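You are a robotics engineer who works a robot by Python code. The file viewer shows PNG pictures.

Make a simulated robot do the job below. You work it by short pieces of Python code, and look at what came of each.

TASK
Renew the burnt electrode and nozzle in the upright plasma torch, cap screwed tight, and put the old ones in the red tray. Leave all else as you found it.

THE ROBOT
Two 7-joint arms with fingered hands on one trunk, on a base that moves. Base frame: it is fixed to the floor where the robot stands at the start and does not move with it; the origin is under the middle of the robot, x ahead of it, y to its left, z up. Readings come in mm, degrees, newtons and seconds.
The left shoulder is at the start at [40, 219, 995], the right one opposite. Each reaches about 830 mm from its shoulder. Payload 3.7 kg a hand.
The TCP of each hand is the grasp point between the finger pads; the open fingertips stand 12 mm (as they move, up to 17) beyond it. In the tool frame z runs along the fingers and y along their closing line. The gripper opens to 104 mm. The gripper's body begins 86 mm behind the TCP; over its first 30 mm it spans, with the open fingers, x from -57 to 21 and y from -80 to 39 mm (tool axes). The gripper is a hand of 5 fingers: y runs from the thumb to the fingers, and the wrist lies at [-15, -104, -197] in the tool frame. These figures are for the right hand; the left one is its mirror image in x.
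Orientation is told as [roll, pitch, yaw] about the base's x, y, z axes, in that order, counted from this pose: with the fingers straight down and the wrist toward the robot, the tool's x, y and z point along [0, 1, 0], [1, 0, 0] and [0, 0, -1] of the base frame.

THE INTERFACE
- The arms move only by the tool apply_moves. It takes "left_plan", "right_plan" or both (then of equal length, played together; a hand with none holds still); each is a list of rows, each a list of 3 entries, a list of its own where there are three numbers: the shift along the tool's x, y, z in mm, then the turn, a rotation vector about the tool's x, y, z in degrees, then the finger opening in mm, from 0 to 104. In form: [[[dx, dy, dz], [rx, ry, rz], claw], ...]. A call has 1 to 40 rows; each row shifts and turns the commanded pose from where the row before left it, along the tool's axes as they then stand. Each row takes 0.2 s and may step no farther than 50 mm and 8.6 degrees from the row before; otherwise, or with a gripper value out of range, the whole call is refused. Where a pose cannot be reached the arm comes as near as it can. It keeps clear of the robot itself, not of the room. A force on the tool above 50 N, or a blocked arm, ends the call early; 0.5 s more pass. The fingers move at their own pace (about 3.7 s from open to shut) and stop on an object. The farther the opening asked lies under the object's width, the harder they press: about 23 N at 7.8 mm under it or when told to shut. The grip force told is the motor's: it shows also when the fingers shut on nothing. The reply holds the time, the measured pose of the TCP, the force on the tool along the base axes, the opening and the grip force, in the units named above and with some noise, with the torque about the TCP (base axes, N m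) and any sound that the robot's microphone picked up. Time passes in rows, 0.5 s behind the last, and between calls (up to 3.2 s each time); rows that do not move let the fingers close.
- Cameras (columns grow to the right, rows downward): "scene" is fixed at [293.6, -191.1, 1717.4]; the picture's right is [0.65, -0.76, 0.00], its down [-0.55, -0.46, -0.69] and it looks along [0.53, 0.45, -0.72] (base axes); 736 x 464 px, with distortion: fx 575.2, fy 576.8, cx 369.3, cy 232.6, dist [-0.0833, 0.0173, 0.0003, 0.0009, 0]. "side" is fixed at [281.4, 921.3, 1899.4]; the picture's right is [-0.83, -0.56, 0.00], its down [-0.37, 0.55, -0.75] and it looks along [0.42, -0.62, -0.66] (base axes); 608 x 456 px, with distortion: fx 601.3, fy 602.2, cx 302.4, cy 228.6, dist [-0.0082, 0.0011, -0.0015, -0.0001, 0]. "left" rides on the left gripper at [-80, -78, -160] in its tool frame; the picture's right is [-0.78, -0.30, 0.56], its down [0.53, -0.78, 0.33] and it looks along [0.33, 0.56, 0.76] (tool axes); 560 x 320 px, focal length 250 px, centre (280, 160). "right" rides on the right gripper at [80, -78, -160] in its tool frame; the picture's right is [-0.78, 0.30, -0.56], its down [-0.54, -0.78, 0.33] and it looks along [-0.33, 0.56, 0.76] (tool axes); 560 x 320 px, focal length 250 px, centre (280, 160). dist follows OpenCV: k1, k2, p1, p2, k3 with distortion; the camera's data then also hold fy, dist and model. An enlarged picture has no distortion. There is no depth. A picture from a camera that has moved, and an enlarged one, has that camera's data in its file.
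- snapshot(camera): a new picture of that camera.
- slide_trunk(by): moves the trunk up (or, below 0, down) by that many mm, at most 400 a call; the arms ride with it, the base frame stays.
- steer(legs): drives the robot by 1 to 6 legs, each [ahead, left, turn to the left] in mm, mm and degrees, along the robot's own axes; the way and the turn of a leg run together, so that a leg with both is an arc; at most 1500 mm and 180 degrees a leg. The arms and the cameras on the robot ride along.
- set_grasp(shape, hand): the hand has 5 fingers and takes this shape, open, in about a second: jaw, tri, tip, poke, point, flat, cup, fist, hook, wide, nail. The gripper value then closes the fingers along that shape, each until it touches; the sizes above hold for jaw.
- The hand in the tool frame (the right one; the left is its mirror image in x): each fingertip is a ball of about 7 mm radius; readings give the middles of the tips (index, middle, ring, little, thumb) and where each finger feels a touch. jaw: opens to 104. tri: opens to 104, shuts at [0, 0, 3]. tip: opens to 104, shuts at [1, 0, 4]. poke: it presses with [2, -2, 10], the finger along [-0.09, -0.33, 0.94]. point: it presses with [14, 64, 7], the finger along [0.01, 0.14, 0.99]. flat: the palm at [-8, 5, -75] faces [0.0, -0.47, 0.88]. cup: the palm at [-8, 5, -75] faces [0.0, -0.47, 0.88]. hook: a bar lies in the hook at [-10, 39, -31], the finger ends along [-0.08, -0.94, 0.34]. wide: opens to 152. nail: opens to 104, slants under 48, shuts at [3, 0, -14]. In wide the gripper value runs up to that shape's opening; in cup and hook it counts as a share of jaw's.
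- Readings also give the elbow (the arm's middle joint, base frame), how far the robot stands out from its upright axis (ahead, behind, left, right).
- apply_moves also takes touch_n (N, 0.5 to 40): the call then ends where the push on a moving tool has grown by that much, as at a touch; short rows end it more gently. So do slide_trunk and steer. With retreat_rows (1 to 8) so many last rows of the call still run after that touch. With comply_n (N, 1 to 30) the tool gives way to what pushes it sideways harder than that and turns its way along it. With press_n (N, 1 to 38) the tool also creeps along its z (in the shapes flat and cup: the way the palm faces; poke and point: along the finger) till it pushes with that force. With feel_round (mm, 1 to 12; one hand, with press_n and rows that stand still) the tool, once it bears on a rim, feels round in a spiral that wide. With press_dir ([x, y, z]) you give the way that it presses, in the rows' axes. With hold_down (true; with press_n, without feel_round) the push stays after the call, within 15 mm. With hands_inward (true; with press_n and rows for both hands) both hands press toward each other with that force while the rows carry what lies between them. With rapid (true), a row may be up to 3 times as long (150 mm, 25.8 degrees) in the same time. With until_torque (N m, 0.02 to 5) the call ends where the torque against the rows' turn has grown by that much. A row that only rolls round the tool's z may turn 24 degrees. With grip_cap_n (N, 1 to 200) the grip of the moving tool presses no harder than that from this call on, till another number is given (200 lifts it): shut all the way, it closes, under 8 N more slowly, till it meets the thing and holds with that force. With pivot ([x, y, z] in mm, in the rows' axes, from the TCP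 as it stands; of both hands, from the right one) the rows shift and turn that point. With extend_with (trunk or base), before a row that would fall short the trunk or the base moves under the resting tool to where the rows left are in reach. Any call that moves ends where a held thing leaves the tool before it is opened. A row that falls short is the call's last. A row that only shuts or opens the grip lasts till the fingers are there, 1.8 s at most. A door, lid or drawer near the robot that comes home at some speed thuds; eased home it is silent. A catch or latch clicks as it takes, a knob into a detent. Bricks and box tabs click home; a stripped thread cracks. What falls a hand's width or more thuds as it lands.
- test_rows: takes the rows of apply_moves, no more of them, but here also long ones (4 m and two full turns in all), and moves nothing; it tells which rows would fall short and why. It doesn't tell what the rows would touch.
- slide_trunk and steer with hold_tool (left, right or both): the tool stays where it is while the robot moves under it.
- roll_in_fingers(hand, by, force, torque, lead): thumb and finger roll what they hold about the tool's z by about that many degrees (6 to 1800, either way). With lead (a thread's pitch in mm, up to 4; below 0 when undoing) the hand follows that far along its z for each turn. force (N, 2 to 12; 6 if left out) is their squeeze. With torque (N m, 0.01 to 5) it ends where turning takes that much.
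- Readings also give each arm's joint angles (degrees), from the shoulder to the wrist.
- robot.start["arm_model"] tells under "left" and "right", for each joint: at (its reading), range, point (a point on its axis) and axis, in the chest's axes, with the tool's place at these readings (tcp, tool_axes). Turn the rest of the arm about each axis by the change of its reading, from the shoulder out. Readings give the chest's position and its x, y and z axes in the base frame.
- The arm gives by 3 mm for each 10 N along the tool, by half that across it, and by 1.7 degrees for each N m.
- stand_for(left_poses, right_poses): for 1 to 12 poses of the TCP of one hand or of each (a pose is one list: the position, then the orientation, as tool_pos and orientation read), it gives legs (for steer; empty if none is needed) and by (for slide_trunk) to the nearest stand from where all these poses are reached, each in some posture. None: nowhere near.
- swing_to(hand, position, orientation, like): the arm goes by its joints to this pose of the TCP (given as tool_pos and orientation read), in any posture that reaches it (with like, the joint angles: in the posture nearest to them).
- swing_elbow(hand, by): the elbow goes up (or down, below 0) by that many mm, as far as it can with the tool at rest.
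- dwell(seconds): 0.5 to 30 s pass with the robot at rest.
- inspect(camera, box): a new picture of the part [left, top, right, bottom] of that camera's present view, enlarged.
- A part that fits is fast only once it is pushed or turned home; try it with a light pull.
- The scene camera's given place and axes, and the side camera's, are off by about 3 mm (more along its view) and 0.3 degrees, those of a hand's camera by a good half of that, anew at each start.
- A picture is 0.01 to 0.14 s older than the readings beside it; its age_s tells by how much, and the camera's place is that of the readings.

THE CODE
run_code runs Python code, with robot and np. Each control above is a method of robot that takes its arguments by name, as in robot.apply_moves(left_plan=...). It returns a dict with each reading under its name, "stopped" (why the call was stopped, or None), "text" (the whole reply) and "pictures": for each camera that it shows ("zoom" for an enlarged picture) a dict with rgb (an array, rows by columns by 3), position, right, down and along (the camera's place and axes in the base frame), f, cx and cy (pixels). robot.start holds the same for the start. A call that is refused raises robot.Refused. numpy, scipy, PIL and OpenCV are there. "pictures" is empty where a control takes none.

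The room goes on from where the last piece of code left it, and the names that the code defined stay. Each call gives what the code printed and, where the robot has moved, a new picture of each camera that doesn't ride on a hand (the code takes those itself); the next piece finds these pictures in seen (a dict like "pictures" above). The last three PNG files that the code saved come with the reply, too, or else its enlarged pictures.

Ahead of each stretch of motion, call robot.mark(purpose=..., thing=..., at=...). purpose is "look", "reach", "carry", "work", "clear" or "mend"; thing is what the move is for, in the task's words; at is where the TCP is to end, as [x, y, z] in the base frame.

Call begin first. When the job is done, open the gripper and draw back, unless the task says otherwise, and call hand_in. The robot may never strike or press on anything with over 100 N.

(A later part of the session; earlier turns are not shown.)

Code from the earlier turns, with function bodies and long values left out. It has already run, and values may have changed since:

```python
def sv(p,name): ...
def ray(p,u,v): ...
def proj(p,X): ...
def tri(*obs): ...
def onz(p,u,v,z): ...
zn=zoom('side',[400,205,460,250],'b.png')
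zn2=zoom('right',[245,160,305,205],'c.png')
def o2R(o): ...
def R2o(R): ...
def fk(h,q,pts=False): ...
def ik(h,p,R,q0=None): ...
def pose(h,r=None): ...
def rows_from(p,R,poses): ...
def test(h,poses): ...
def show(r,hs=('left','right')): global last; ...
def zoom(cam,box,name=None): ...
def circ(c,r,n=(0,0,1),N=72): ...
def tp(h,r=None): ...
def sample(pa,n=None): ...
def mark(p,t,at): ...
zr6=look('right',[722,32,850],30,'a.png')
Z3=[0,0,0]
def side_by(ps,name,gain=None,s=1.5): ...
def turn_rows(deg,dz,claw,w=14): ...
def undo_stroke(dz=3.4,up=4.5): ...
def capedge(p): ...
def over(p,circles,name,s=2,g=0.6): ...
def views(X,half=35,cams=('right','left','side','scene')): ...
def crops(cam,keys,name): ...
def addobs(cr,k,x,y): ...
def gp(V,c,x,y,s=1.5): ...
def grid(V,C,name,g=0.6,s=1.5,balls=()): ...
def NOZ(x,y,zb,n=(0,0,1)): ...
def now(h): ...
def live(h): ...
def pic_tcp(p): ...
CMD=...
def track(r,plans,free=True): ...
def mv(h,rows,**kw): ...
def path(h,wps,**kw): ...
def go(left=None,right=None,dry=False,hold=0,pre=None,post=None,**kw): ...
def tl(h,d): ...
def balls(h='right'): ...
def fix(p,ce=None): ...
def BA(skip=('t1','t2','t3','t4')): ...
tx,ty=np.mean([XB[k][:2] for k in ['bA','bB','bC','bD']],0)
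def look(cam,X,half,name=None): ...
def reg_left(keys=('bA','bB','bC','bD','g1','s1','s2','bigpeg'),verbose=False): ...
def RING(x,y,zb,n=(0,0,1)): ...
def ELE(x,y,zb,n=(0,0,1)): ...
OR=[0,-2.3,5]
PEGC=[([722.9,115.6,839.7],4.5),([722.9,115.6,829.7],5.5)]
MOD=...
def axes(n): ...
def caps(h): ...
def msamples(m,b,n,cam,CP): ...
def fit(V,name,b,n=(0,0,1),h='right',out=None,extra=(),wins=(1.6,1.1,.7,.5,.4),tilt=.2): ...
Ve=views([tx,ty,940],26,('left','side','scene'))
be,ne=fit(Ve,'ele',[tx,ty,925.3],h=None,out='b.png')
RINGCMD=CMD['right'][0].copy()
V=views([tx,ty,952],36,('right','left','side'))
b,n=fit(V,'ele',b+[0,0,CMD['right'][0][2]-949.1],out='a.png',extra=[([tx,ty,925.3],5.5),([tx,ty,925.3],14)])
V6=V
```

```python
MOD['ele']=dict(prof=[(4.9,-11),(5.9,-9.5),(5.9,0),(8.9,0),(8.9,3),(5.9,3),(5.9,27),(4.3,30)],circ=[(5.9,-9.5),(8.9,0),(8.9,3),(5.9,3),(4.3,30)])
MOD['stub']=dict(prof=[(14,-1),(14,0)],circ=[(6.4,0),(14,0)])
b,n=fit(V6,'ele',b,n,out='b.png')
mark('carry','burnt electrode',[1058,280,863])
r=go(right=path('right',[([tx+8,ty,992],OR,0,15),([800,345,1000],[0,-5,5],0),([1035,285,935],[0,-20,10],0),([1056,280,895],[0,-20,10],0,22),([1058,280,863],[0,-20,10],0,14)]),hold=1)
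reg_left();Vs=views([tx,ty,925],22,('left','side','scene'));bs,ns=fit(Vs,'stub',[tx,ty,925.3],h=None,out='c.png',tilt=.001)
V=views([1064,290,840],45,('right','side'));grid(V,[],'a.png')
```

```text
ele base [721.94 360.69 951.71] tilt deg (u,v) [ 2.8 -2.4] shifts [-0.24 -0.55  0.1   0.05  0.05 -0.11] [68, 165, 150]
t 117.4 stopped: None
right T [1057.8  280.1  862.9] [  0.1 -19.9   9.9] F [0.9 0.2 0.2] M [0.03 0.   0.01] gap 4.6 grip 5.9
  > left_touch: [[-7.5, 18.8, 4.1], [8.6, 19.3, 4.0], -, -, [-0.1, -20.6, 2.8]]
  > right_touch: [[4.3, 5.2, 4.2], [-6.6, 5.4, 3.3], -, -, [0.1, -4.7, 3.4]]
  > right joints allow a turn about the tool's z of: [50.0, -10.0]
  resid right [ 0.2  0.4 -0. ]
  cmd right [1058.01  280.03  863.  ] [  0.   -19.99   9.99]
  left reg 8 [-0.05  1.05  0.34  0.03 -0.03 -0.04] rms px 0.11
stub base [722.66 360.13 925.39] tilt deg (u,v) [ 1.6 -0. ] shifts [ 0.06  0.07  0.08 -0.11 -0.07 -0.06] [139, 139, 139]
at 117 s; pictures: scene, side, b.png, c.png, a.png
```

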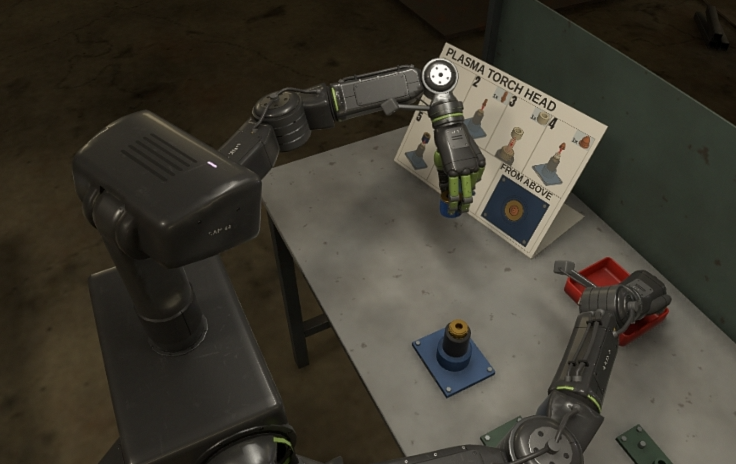

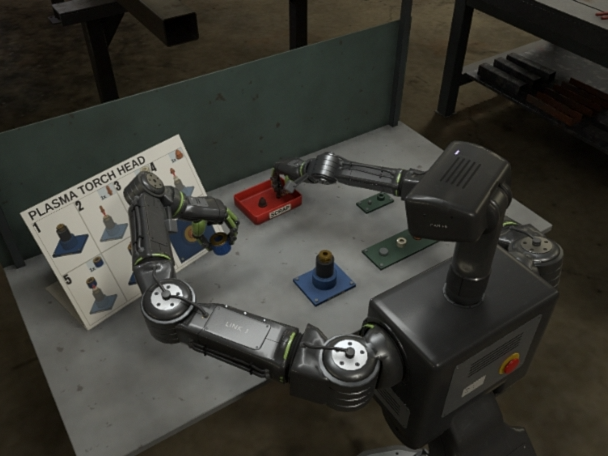

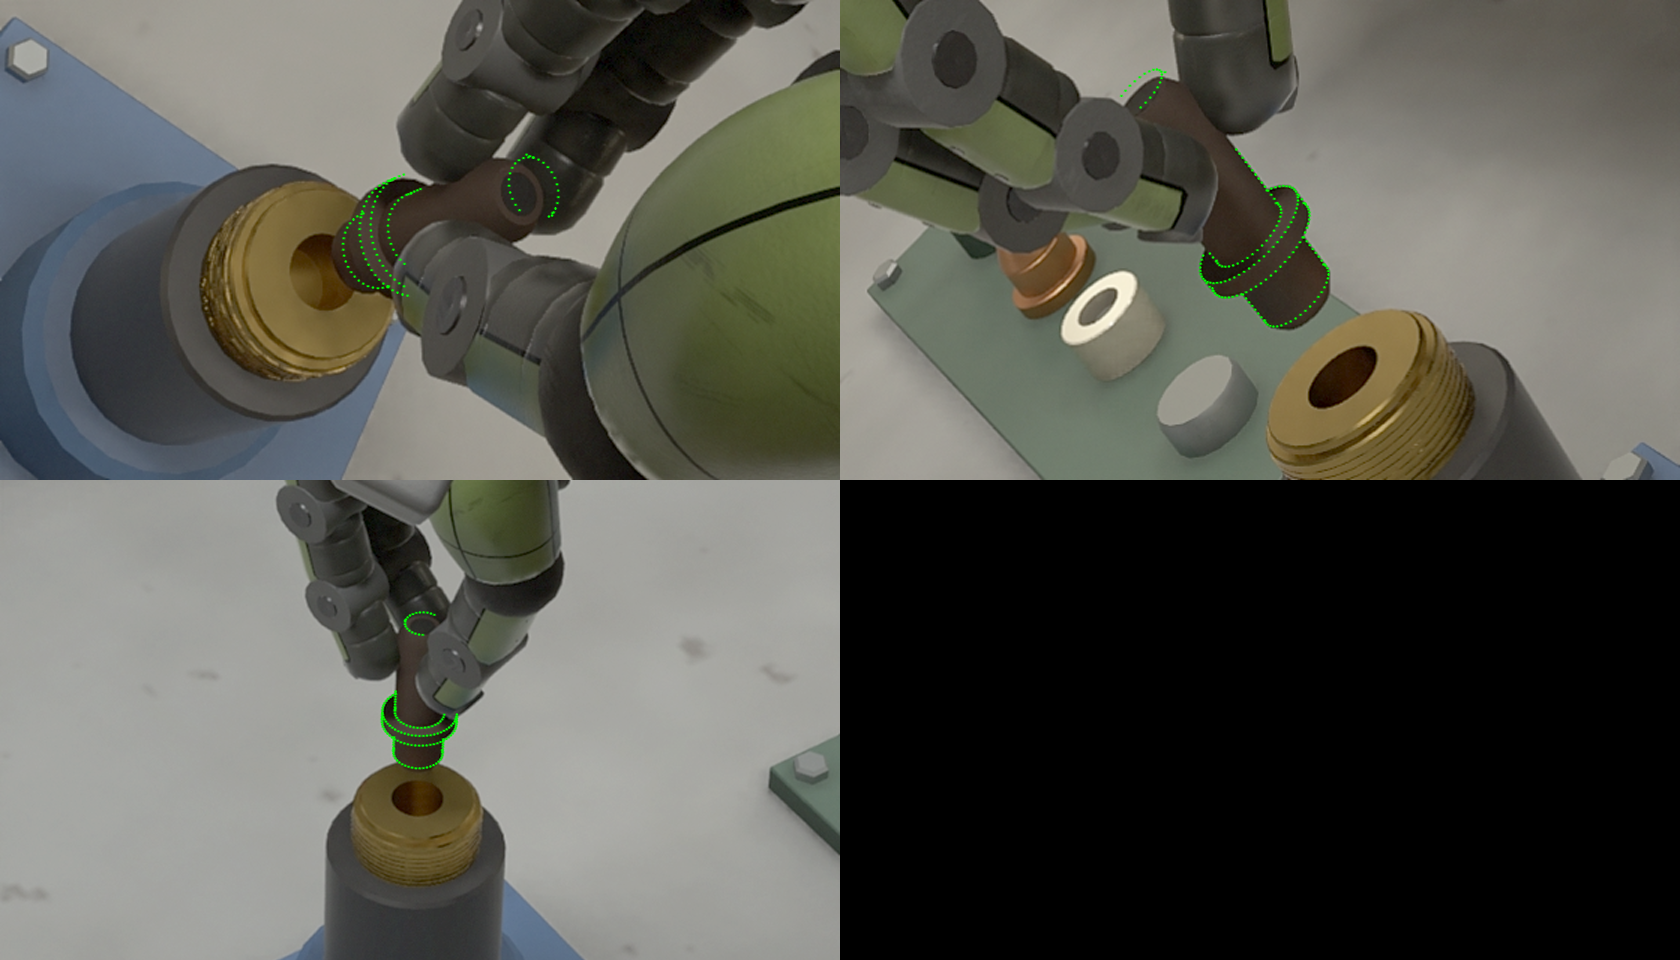

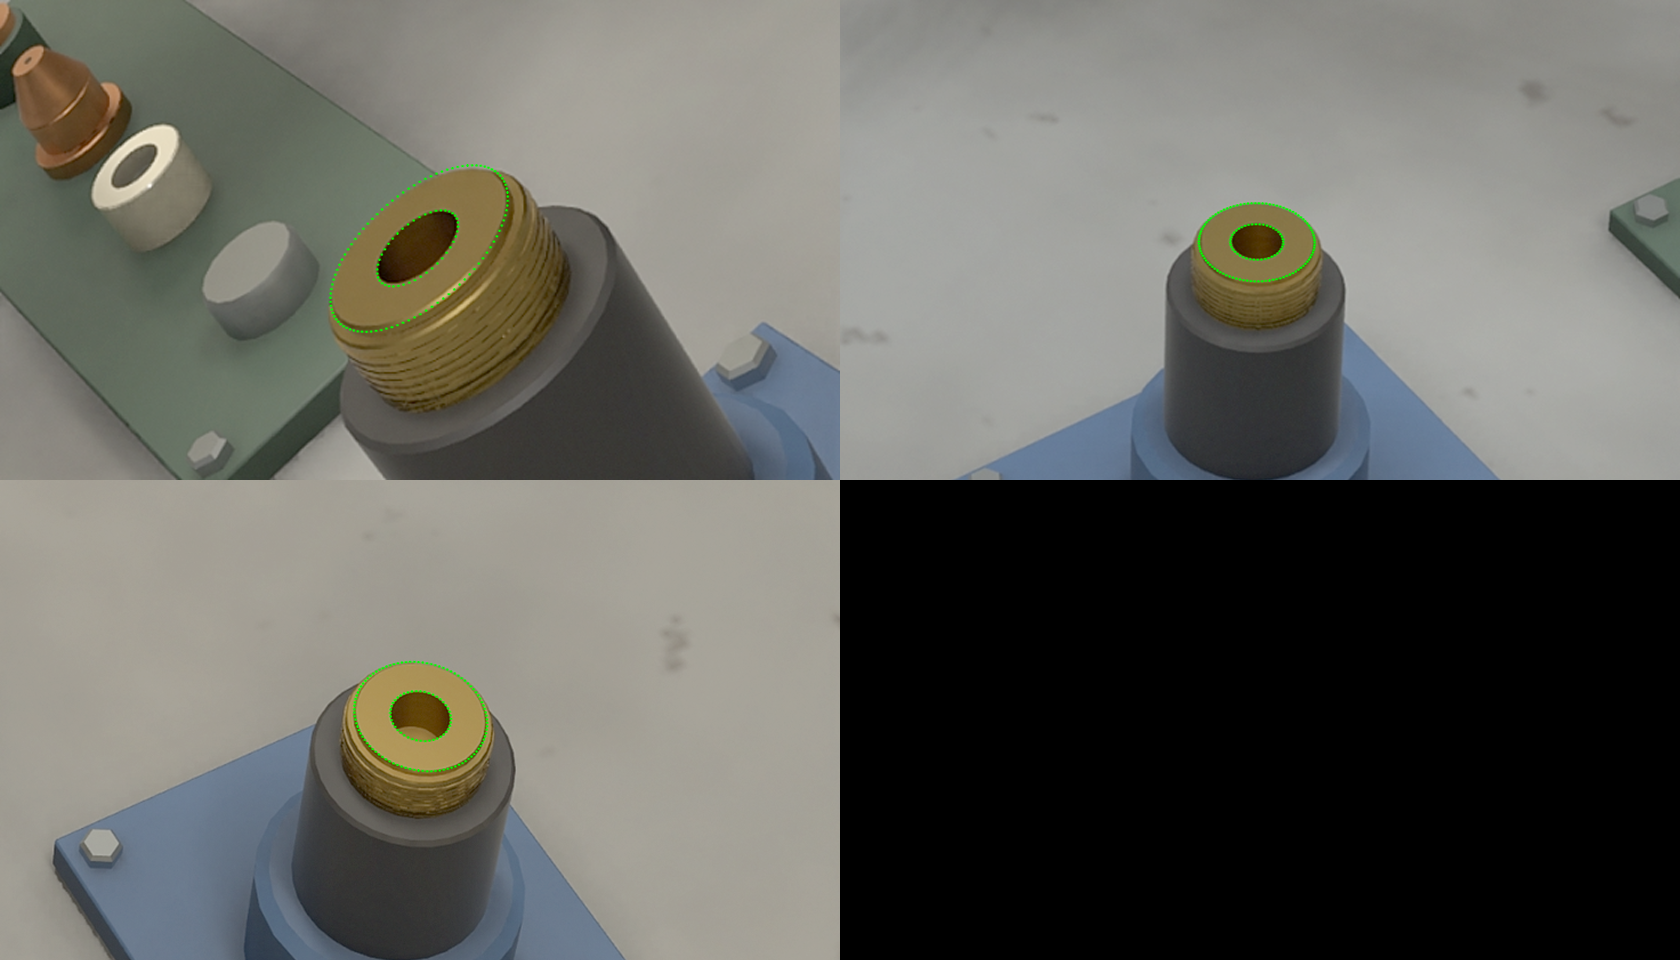

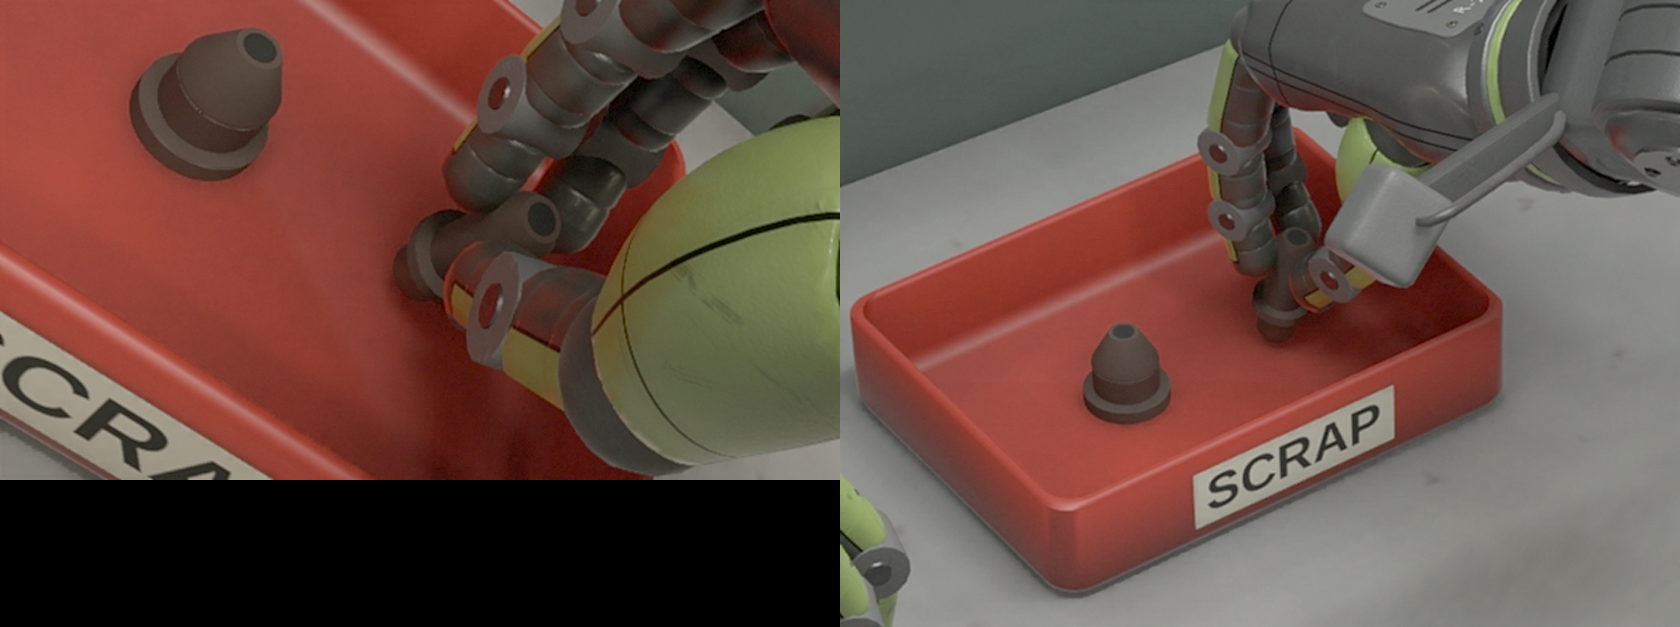

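```python
MOD['ele']=dict(prof=[(4.9,-12),(5.9,-10.3),(5.9,0),(8.9,0),(8.9,3),(5.9,3),(5.9,27),(4.3,30)],circ=[(5.9,-10.3),(8.9,0),(8.9,3),(5.9,3),(4.3,30)])
MOD['ele0']=dict(prof=MOD['ele']['prof'][3:],circ=MOD['ele']['circ'][1:])
tx,ty=722.5,360.05
Vn={'left':look('left',[723,30,850],35),'a':zr6,'b':zn,'c':zn2}
bE,_=fit(Vn,'ele0',[723.2,5.6,841.8],h=None,tilt=.001);bN,_=fit(Vn,'noz',[723,60.6,830],h=None,out='b.png',tilt=.001)
mark('clear','burnt electrode',[1058,280,862])
r=mv('right',[[tl('right',[0,0,-1]),Z3,0],[Z3,Z3,27]])
g=bE+[0.2,-1.4,23.8]
mark('reach','new electrode',g)
r=go(right=path('right',[([1050,278,900],None,27,18),([1010,250,925],[0,-17,10],27),([745,22,915],OR,27),(g+[0,0,38],OR,27,20),(g,OR,27,12)]),hold=3)
reg_left();V=views(bE+[0,0,15],30,('right','left'));V['scene']=look('scene',[1064,320,840],70);print(np.round(balls(),1));grid(V,ELE(*bE),'a.png',balls=balls())
```

```text
ele0 base [723.55   5.22 842.02] tilt deg (u,v) [-0.8  0.9] shifts [ 0.43  0.09 -0.06 -0.01  0.07 -0.31  0.1  -0.05] [182, 194, 208, 207]
noz base [723.26  60.33 830.11] tilt deg (u,v) [-0.5  0.4] shifts [ 0.14 -0.08 -0.05 -0.09  0.04 -0.1   0.05 -0.01] [237, 212, 230, 242]
t 119.1 stopped: None
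right T [1059.   279.7  861.7] [  0.1 -19.9   9.9] F [ 0.4  0.7 -0.2] M [-0.01 -0.01  0.01] gap 27.8 grip 0.0
  > left_touch: [[-6.9, 18.1, 4.7], [7.7, 18.9, 4.4], -, -, [0.1, -20.9, 3.0]]
  > right joints allow a turn about the tool's z of: [50.0, -10.0]
  tips [[9.1, 20.5, 4.3], [-9.8, 19.8, 4.1], [0.2, -22.1, 2.9]]
  resid right [ 0.9 -0.6 -0. ]
  cmd right [1058.07  279.98  861.99] [  0.01 -19.98   9.99]
t 125.0 stopped: None
right T [723.3   4.6 865.1] [ 0.1 -2.3  5.2] F [-0.   0.3  0.7] M [ 0.04 -0.   -0.02] gap 27.8 grip 0.1
  > left_mean force: [-0.07, -0.04, -0.78]
  > left_touch: [[-7.3, 17.6, 3.8], [7.6, 19.1, 3.5], -, -, [0.1, -20.8, 3.1]]
  > right_mean force: [-0.11, 0.06, -0.05]
  > right joints allow a turn about the tool's z of: [130.0, -200.0]
  resid right [-0.2  0.4 -0.2]
  cmd right [723.73   3.85 865.79] [ 0.01 -2.3   5.01]
  left reg 8 [-0.69 -0.42  1.25 -0.03  0.02 -0.02] rms px 0.06
[[743.5  14.7 862.3]
 [744.5  -4.2 862.5]
 [702.9   1.8 862. ]]
at 125 s; pictures: scene, side, b.png, a.png
```

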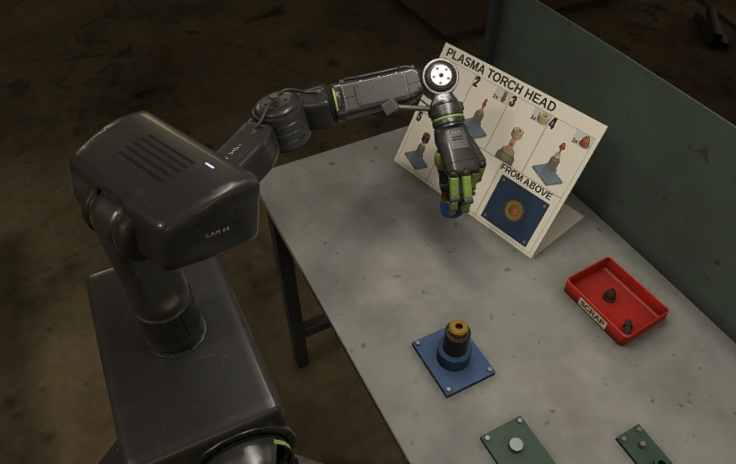

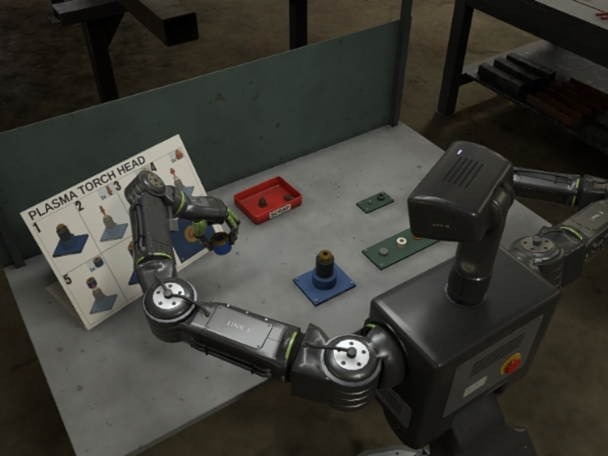

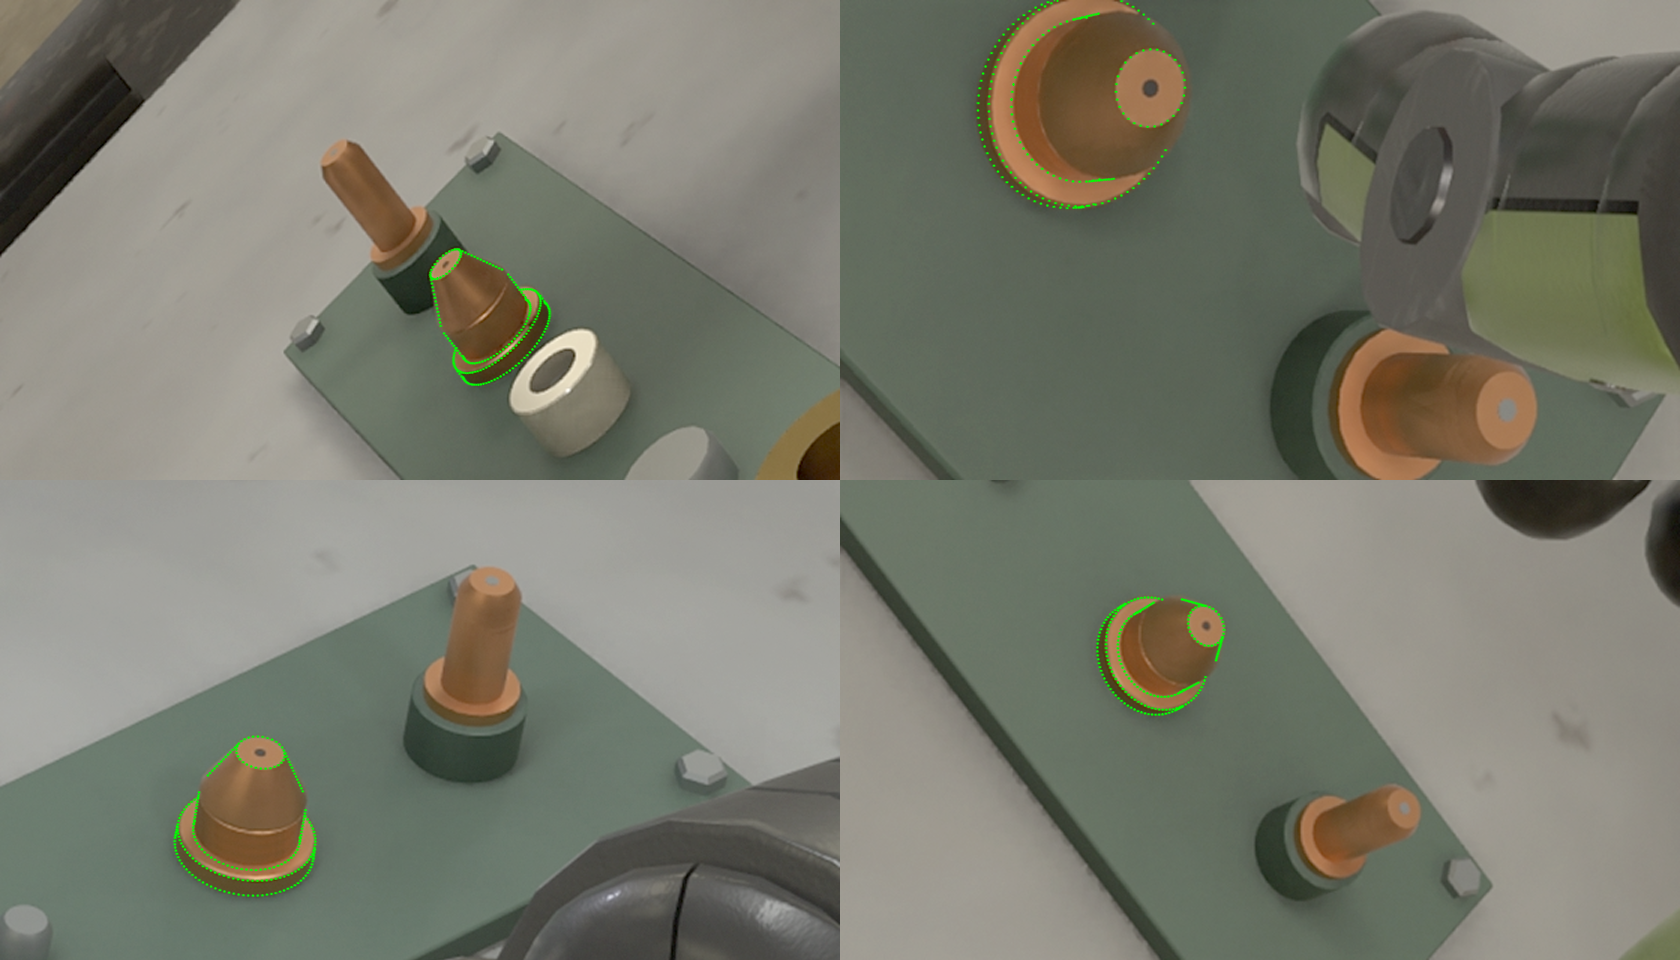

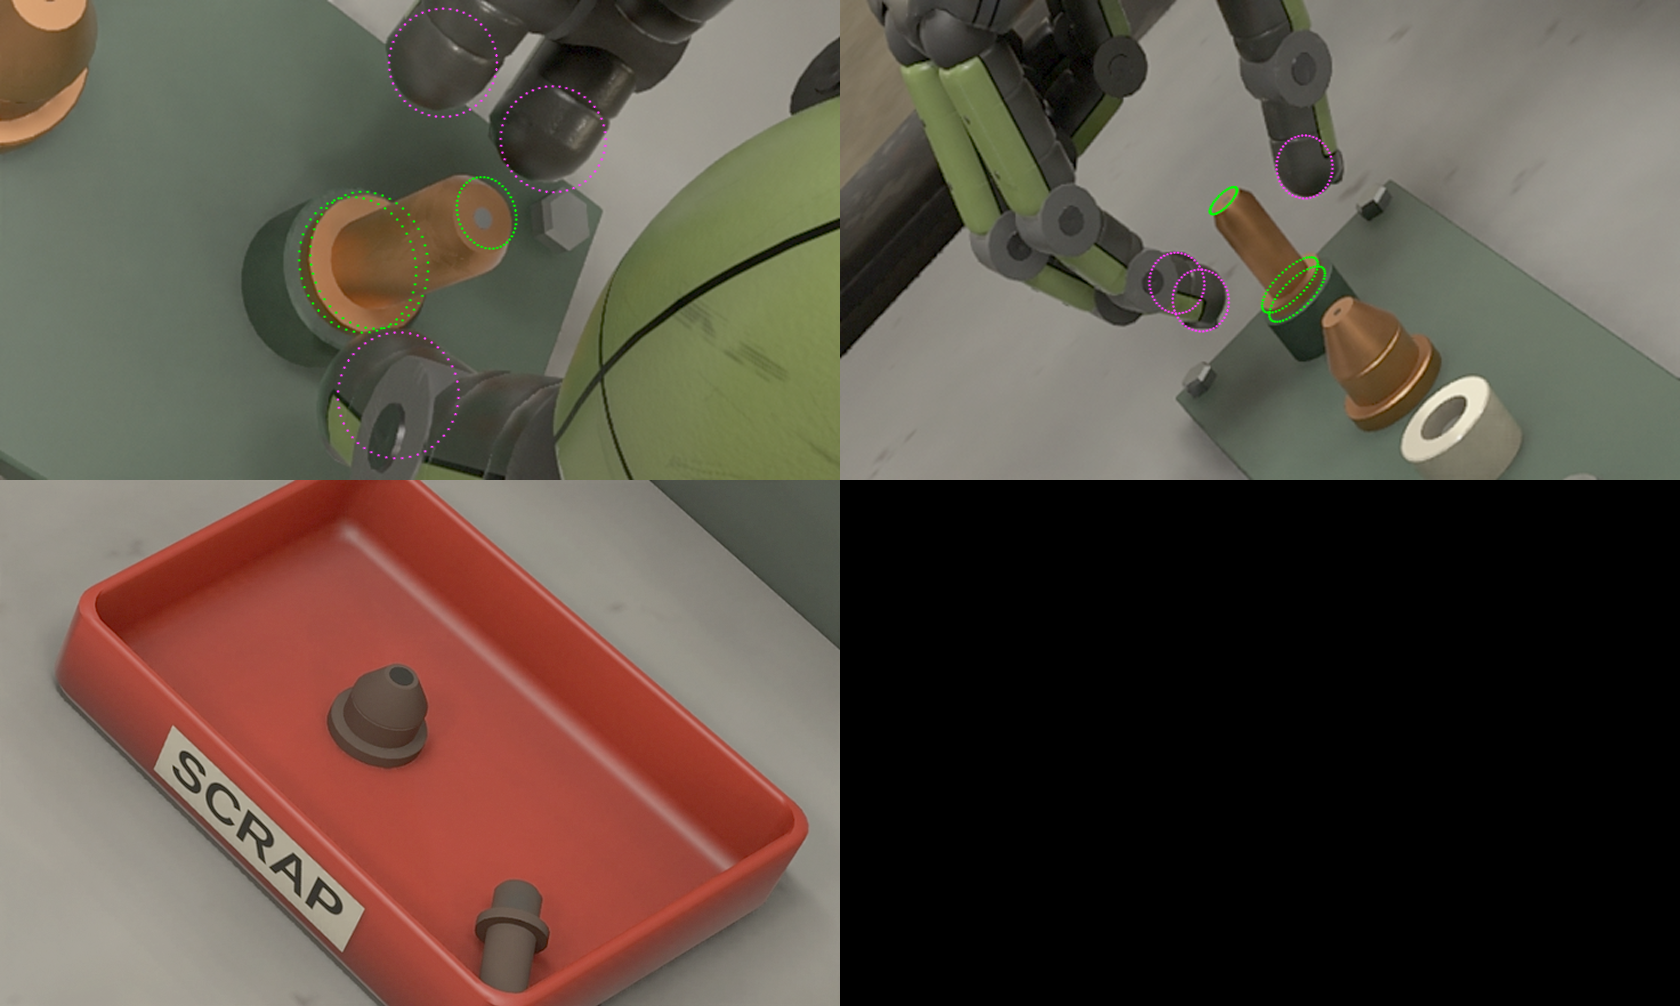

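```python
mark('reach','new electrode',g)
r=mv('right',[[Z3,Z3,0],[Z3,Z3,0],[Z3,Z3,0]],grip_cap_n=6)
assert r['right_touch'] and r['right_finger_gap']>2.5
g=CMD['right'][0].copy()
mark('carry','new electrode',[tx,ty,949])
r=go(right=path('right',[(g+[0,0,18],OR,0,5),(g+[0,3,45],OR,0,18),([tx,ty-60,997],OR,0),([tx,ty,992],OR,0,22),([tx,ty,967],OR,0,10)]),hold=3)
reg_left();V=views([tx,ty,945],32,('right','left','side'));b,n=fit(V,'ele',[tx,ty+.5,943.3],out='a.png',extra=[([tx,ty,925.35],6.4)]);print('shank end',b-12*n)
```

```text
t 127.3 stopped: None
right T [723.1   4.5 864.9] [ 0.1 -2.3  5.2] F [ 0.9 -0.1  1.3] M [0.02 0.01 0.  ] gap 3.9 grip 4.0
  > left_mean force: [-0.11, -0.03, -0.67]
  > left_touch: [[-6.5, 18.4, 3.4], [8.6, 18.9, 4.6], -, -, [-0.2, -21.5, 2.9]]
  > right_mean force: [0.11, 0.1, 0.25]
  > right_touch: [[5.2, 3.6, 4.1], [-4.9, 4.2, 4.3], -, -, [-0.4, -6.5, 3.8]]
  > right joints allow a turn about the tool's z of: [130.0, -200.0]
  tips [[8.6, 7.7, 3.4], [-9.5, 7.2, 4.1], [1.5, -12.2, 2.3]]
  resid right [-0.4  0.2 -0.4]
  cmd right [723.71   3.87 865.76] [ 0.02 -2.3   5.03]
t 133.4 stopped: None
right T [722.9 361.7 967.8] [-0.  -2.3  5.1] F [ 0.2  0.2 -1. ] M [0.02 0.01 0.02] gap 5.5 grip 4.1
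  > left_mean force: [0.05, 0.06, -0.65]
  > left_touch: [[-7.4, 18.6, 4.1], [8.0, 19.0, 3.7], -, -, [0.2, -20.7, 3.2]]
  > right_mean force: [0.2, -0.04, -0.45]
  > right_touch: [[4.0, 4.2, 2.9], [-5.9, 3.5, 3.1], -, -, [0.4, -5.5, 2.3]]
  > right joints allow a turn about the tool's z of: [120.0, -230.0]
  resid right [0.7 1.  1. ]
  cmd right [722.55 360.12 967.07] [-0.   -2.3   5.01]
  left reg 8 [ 0.03  0.84  0.27  0.02 -0.03 -0.02] rms px 0.11
ele base [722.3  362.   944.89] tilt deg (u,v) [ 1.2 -1. ] shifts [ 0.32  0.04  0.01 -0.05 -0.03  0.  ] [130, 171, 162]
shank end [722.06012014 362.2025438  932.89591816]
at 133 s; pictures: scene, side, a.png
```

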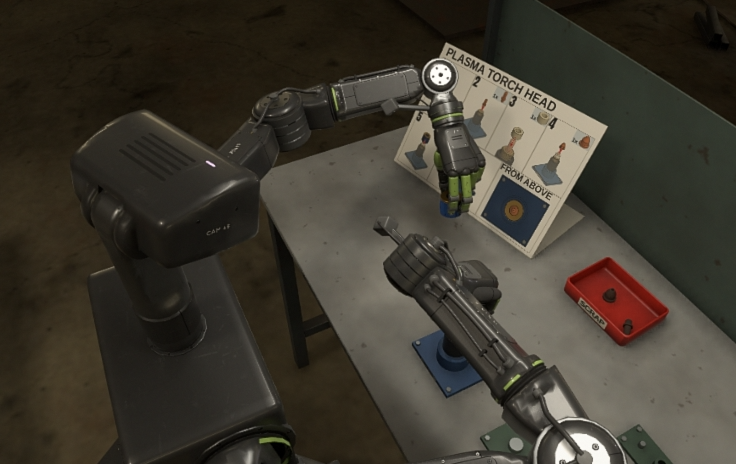

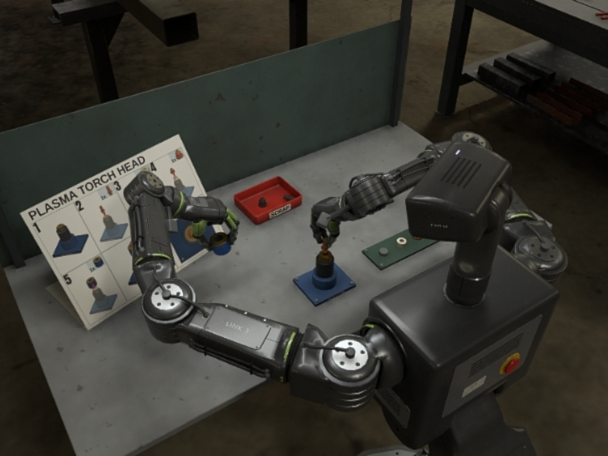

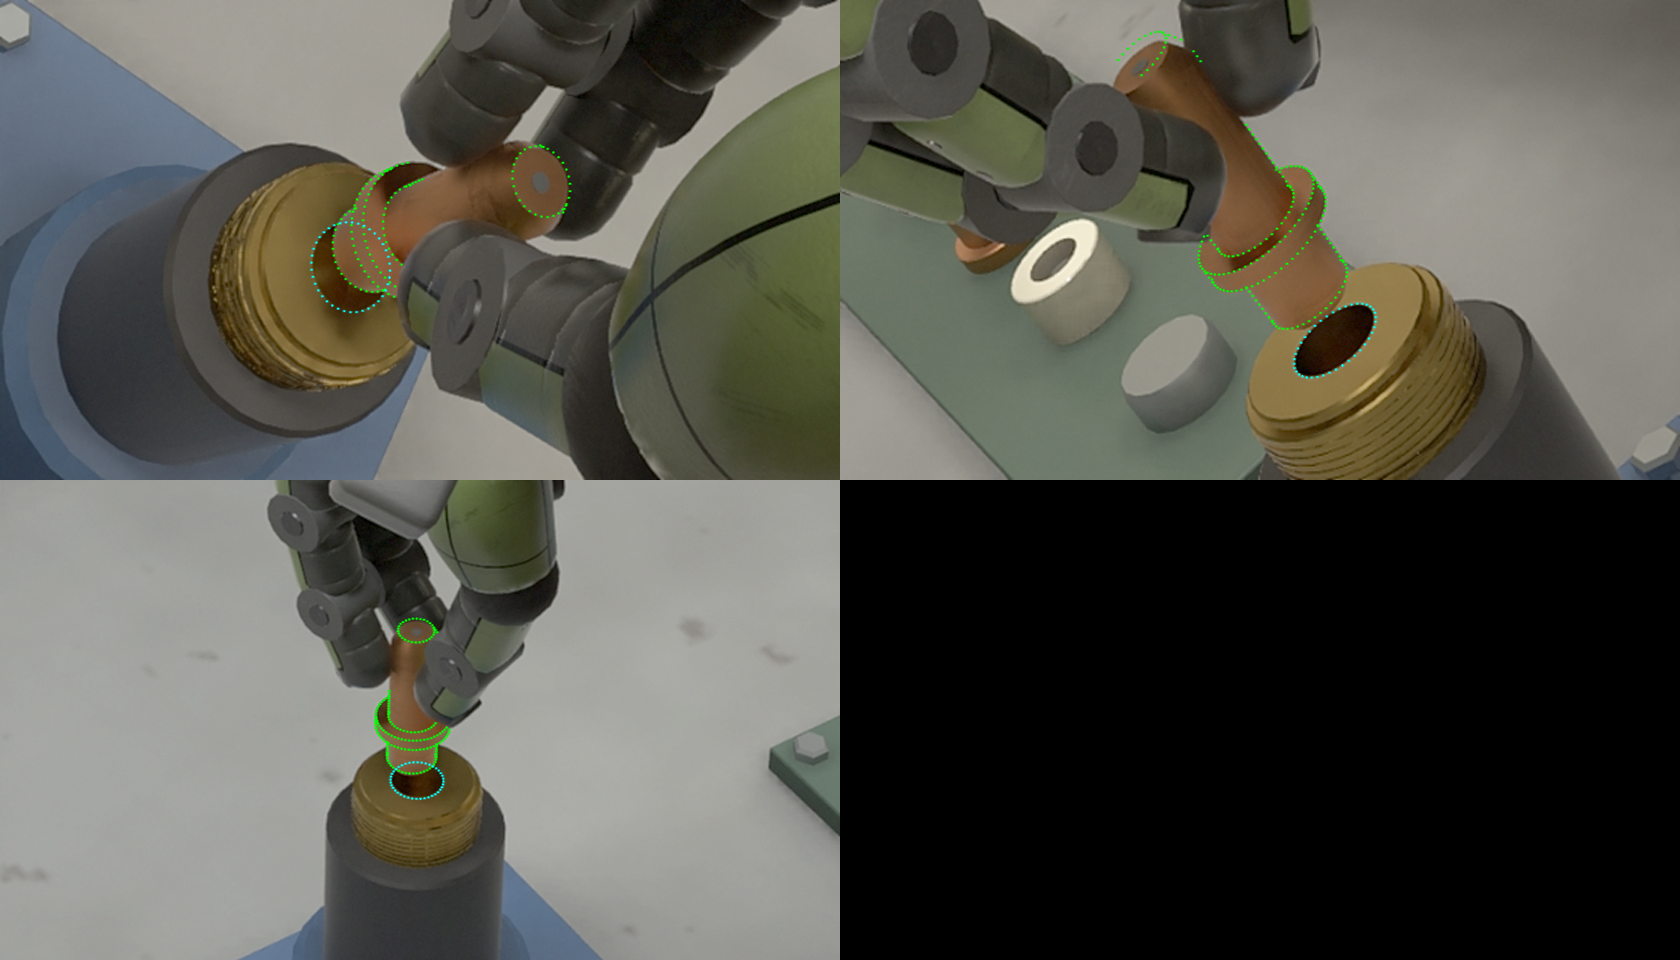

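```python
def meas(name,b,n=(0,0,1),half=32,out='a.png',extra=(),zc=3):
    reg_left();V=views(np.array(b)+[0,0,zc],half,('right','left','side'));return fit(V,name,b,n,out=out,extra=extra)
HOLE=[([tx,ty,925.35],6.4)]
b,n=meas('ele',b,n,extra=HOLE);e=b-9*n;d=np.array([tx-e[0],ty-e[1],939.2-b[2]]);print(d)
mark('carry','new electrode',CMD['right'][0]+[d[0],d[1],925.4-b[2]])
r=mv('right',[[tl('right',d*[.6,.6,.4]),Z3,0],[tl('right',d*[.4,.4,.6]),Z3,0]])
b,n=meas('ele',b+d,n,extra=HOLE,out='b.png');e=b-9*n;d=np.array([tx-e[0],ty-e[1],925.3-b[2]]);print(d)
if np.hypot(*d[:2])<.9:
    r=mv('right',[[tl('right',[d[0],d[1],-1.2]),Z3,0]]+[[tl('right',[0,0,(d[2]+1.2)*s]),Z3,0] for s in (.14,.18,.2,.2,.18,.1)]+[[Z3,Z3,0]]*2,touch_n=3)
    b,n=meas('ele0',[tx,ty,925.5],zc=12)
```

```text
left reg 8 [ 0.03  0.84  0.27  0.02 -0.03 -0.02] rms px 0.1
ele base [722.35 361.9  944.84] tilt deg (u,v) [ 1.2 -0.9] shifts [ 0.25  0.02 -0.01 -0.05 -0.03  0.03] [128, 167, 161]
[ 0.33314483 -1.98975195 -5.6379984 ]
t 134.0 stopped: None
right T [723.2 358.4 960.8] [-0.  -2.2  5.2] F [-0.8  0.1 -0.7] M [ 0.01  0.   -0.01] gap 5.5 grip 4.0
  > left_touch: [[-6.5, 17.6, 4.5], [8.4, 19.5, 3.9], -, -, [-0.4, -21.5, 2.4]]
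  > right_touch: [[3.8, 3.7, 3.3], [-5.4, 3.0, 3.2], -, -, [-0.4, -6.1, 2.8]]
  > right joints allow a turn about the tool's z of: [120.0, -230.0]
  tips [[9.1, 7.0, 2.3], [-9.5, 7.2, 4.1], [-0.4, -12.2, 2.9]]
  resid right [ 0.9  0.6 -0.4]
  cmd right [722.95 358.17 961.41] [-0.   -2.29  5.02]
  left reg 8 [-0.03  0.78  0.29  0.02 -0.03 -0.02] rms px 0.09
ele base [722.55 359.36 938.68] tilt deg (u,v) [ 1.  -0.9] shifts [-0.8  -1.06  0.39  0.04  0.05 -0.43] [131, 163, 165]
[  0.10811916   0.54853661 -13.3763142 ]
t 136.0 stopped: None
right T [722.5 359.8 947.4] [ 0.1 -2.3  5.2] F [ 0.1  0.1 -0.2] M [-0.03 -0.    0.01] gap 5.5 grip 4.0
  > left_mean force: [0.15, 0.5, -0.91]
  > left_touch: [[-7.2, 17.7, 3.9], [8.1, 19.2, 3.8], -, -, [-0.6, -20.4, 3.3]]
  > right_mean force: [-0.13, -0.26, 0.01]
  > right_touch: [[4.4, 3.9, 3.4], [-5.8, 2.5, 4.0], -, -, [-0.2, -6.0, 3.3]]
  > right joints allow a turn about the tool's z of: [120.0, -230.0]
  tips [[9.1, 7.0, 2.3], [-9.5, 7.2, 4.1], [-0.4, -12.2, 2.9]]
  resid right [-0.4  0.2 -0.1]
  cmd right [723.03 358.73 948.02] [ 0.01 -2.29  5.03]
  left reg 8 [-0.02  0.76  0.31  0.02 -0.03 -0.  ] rms px 0.34
ele0 base [722.44 359.65 926.03] tilt deg (u,v) [-0.2 -0.4] shifts [-0.16  0.63  0.15  0.04  0.01 -0.17] [108, 129, 124]
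at 136 s; pictures: scene, side, b.png, a.png
```

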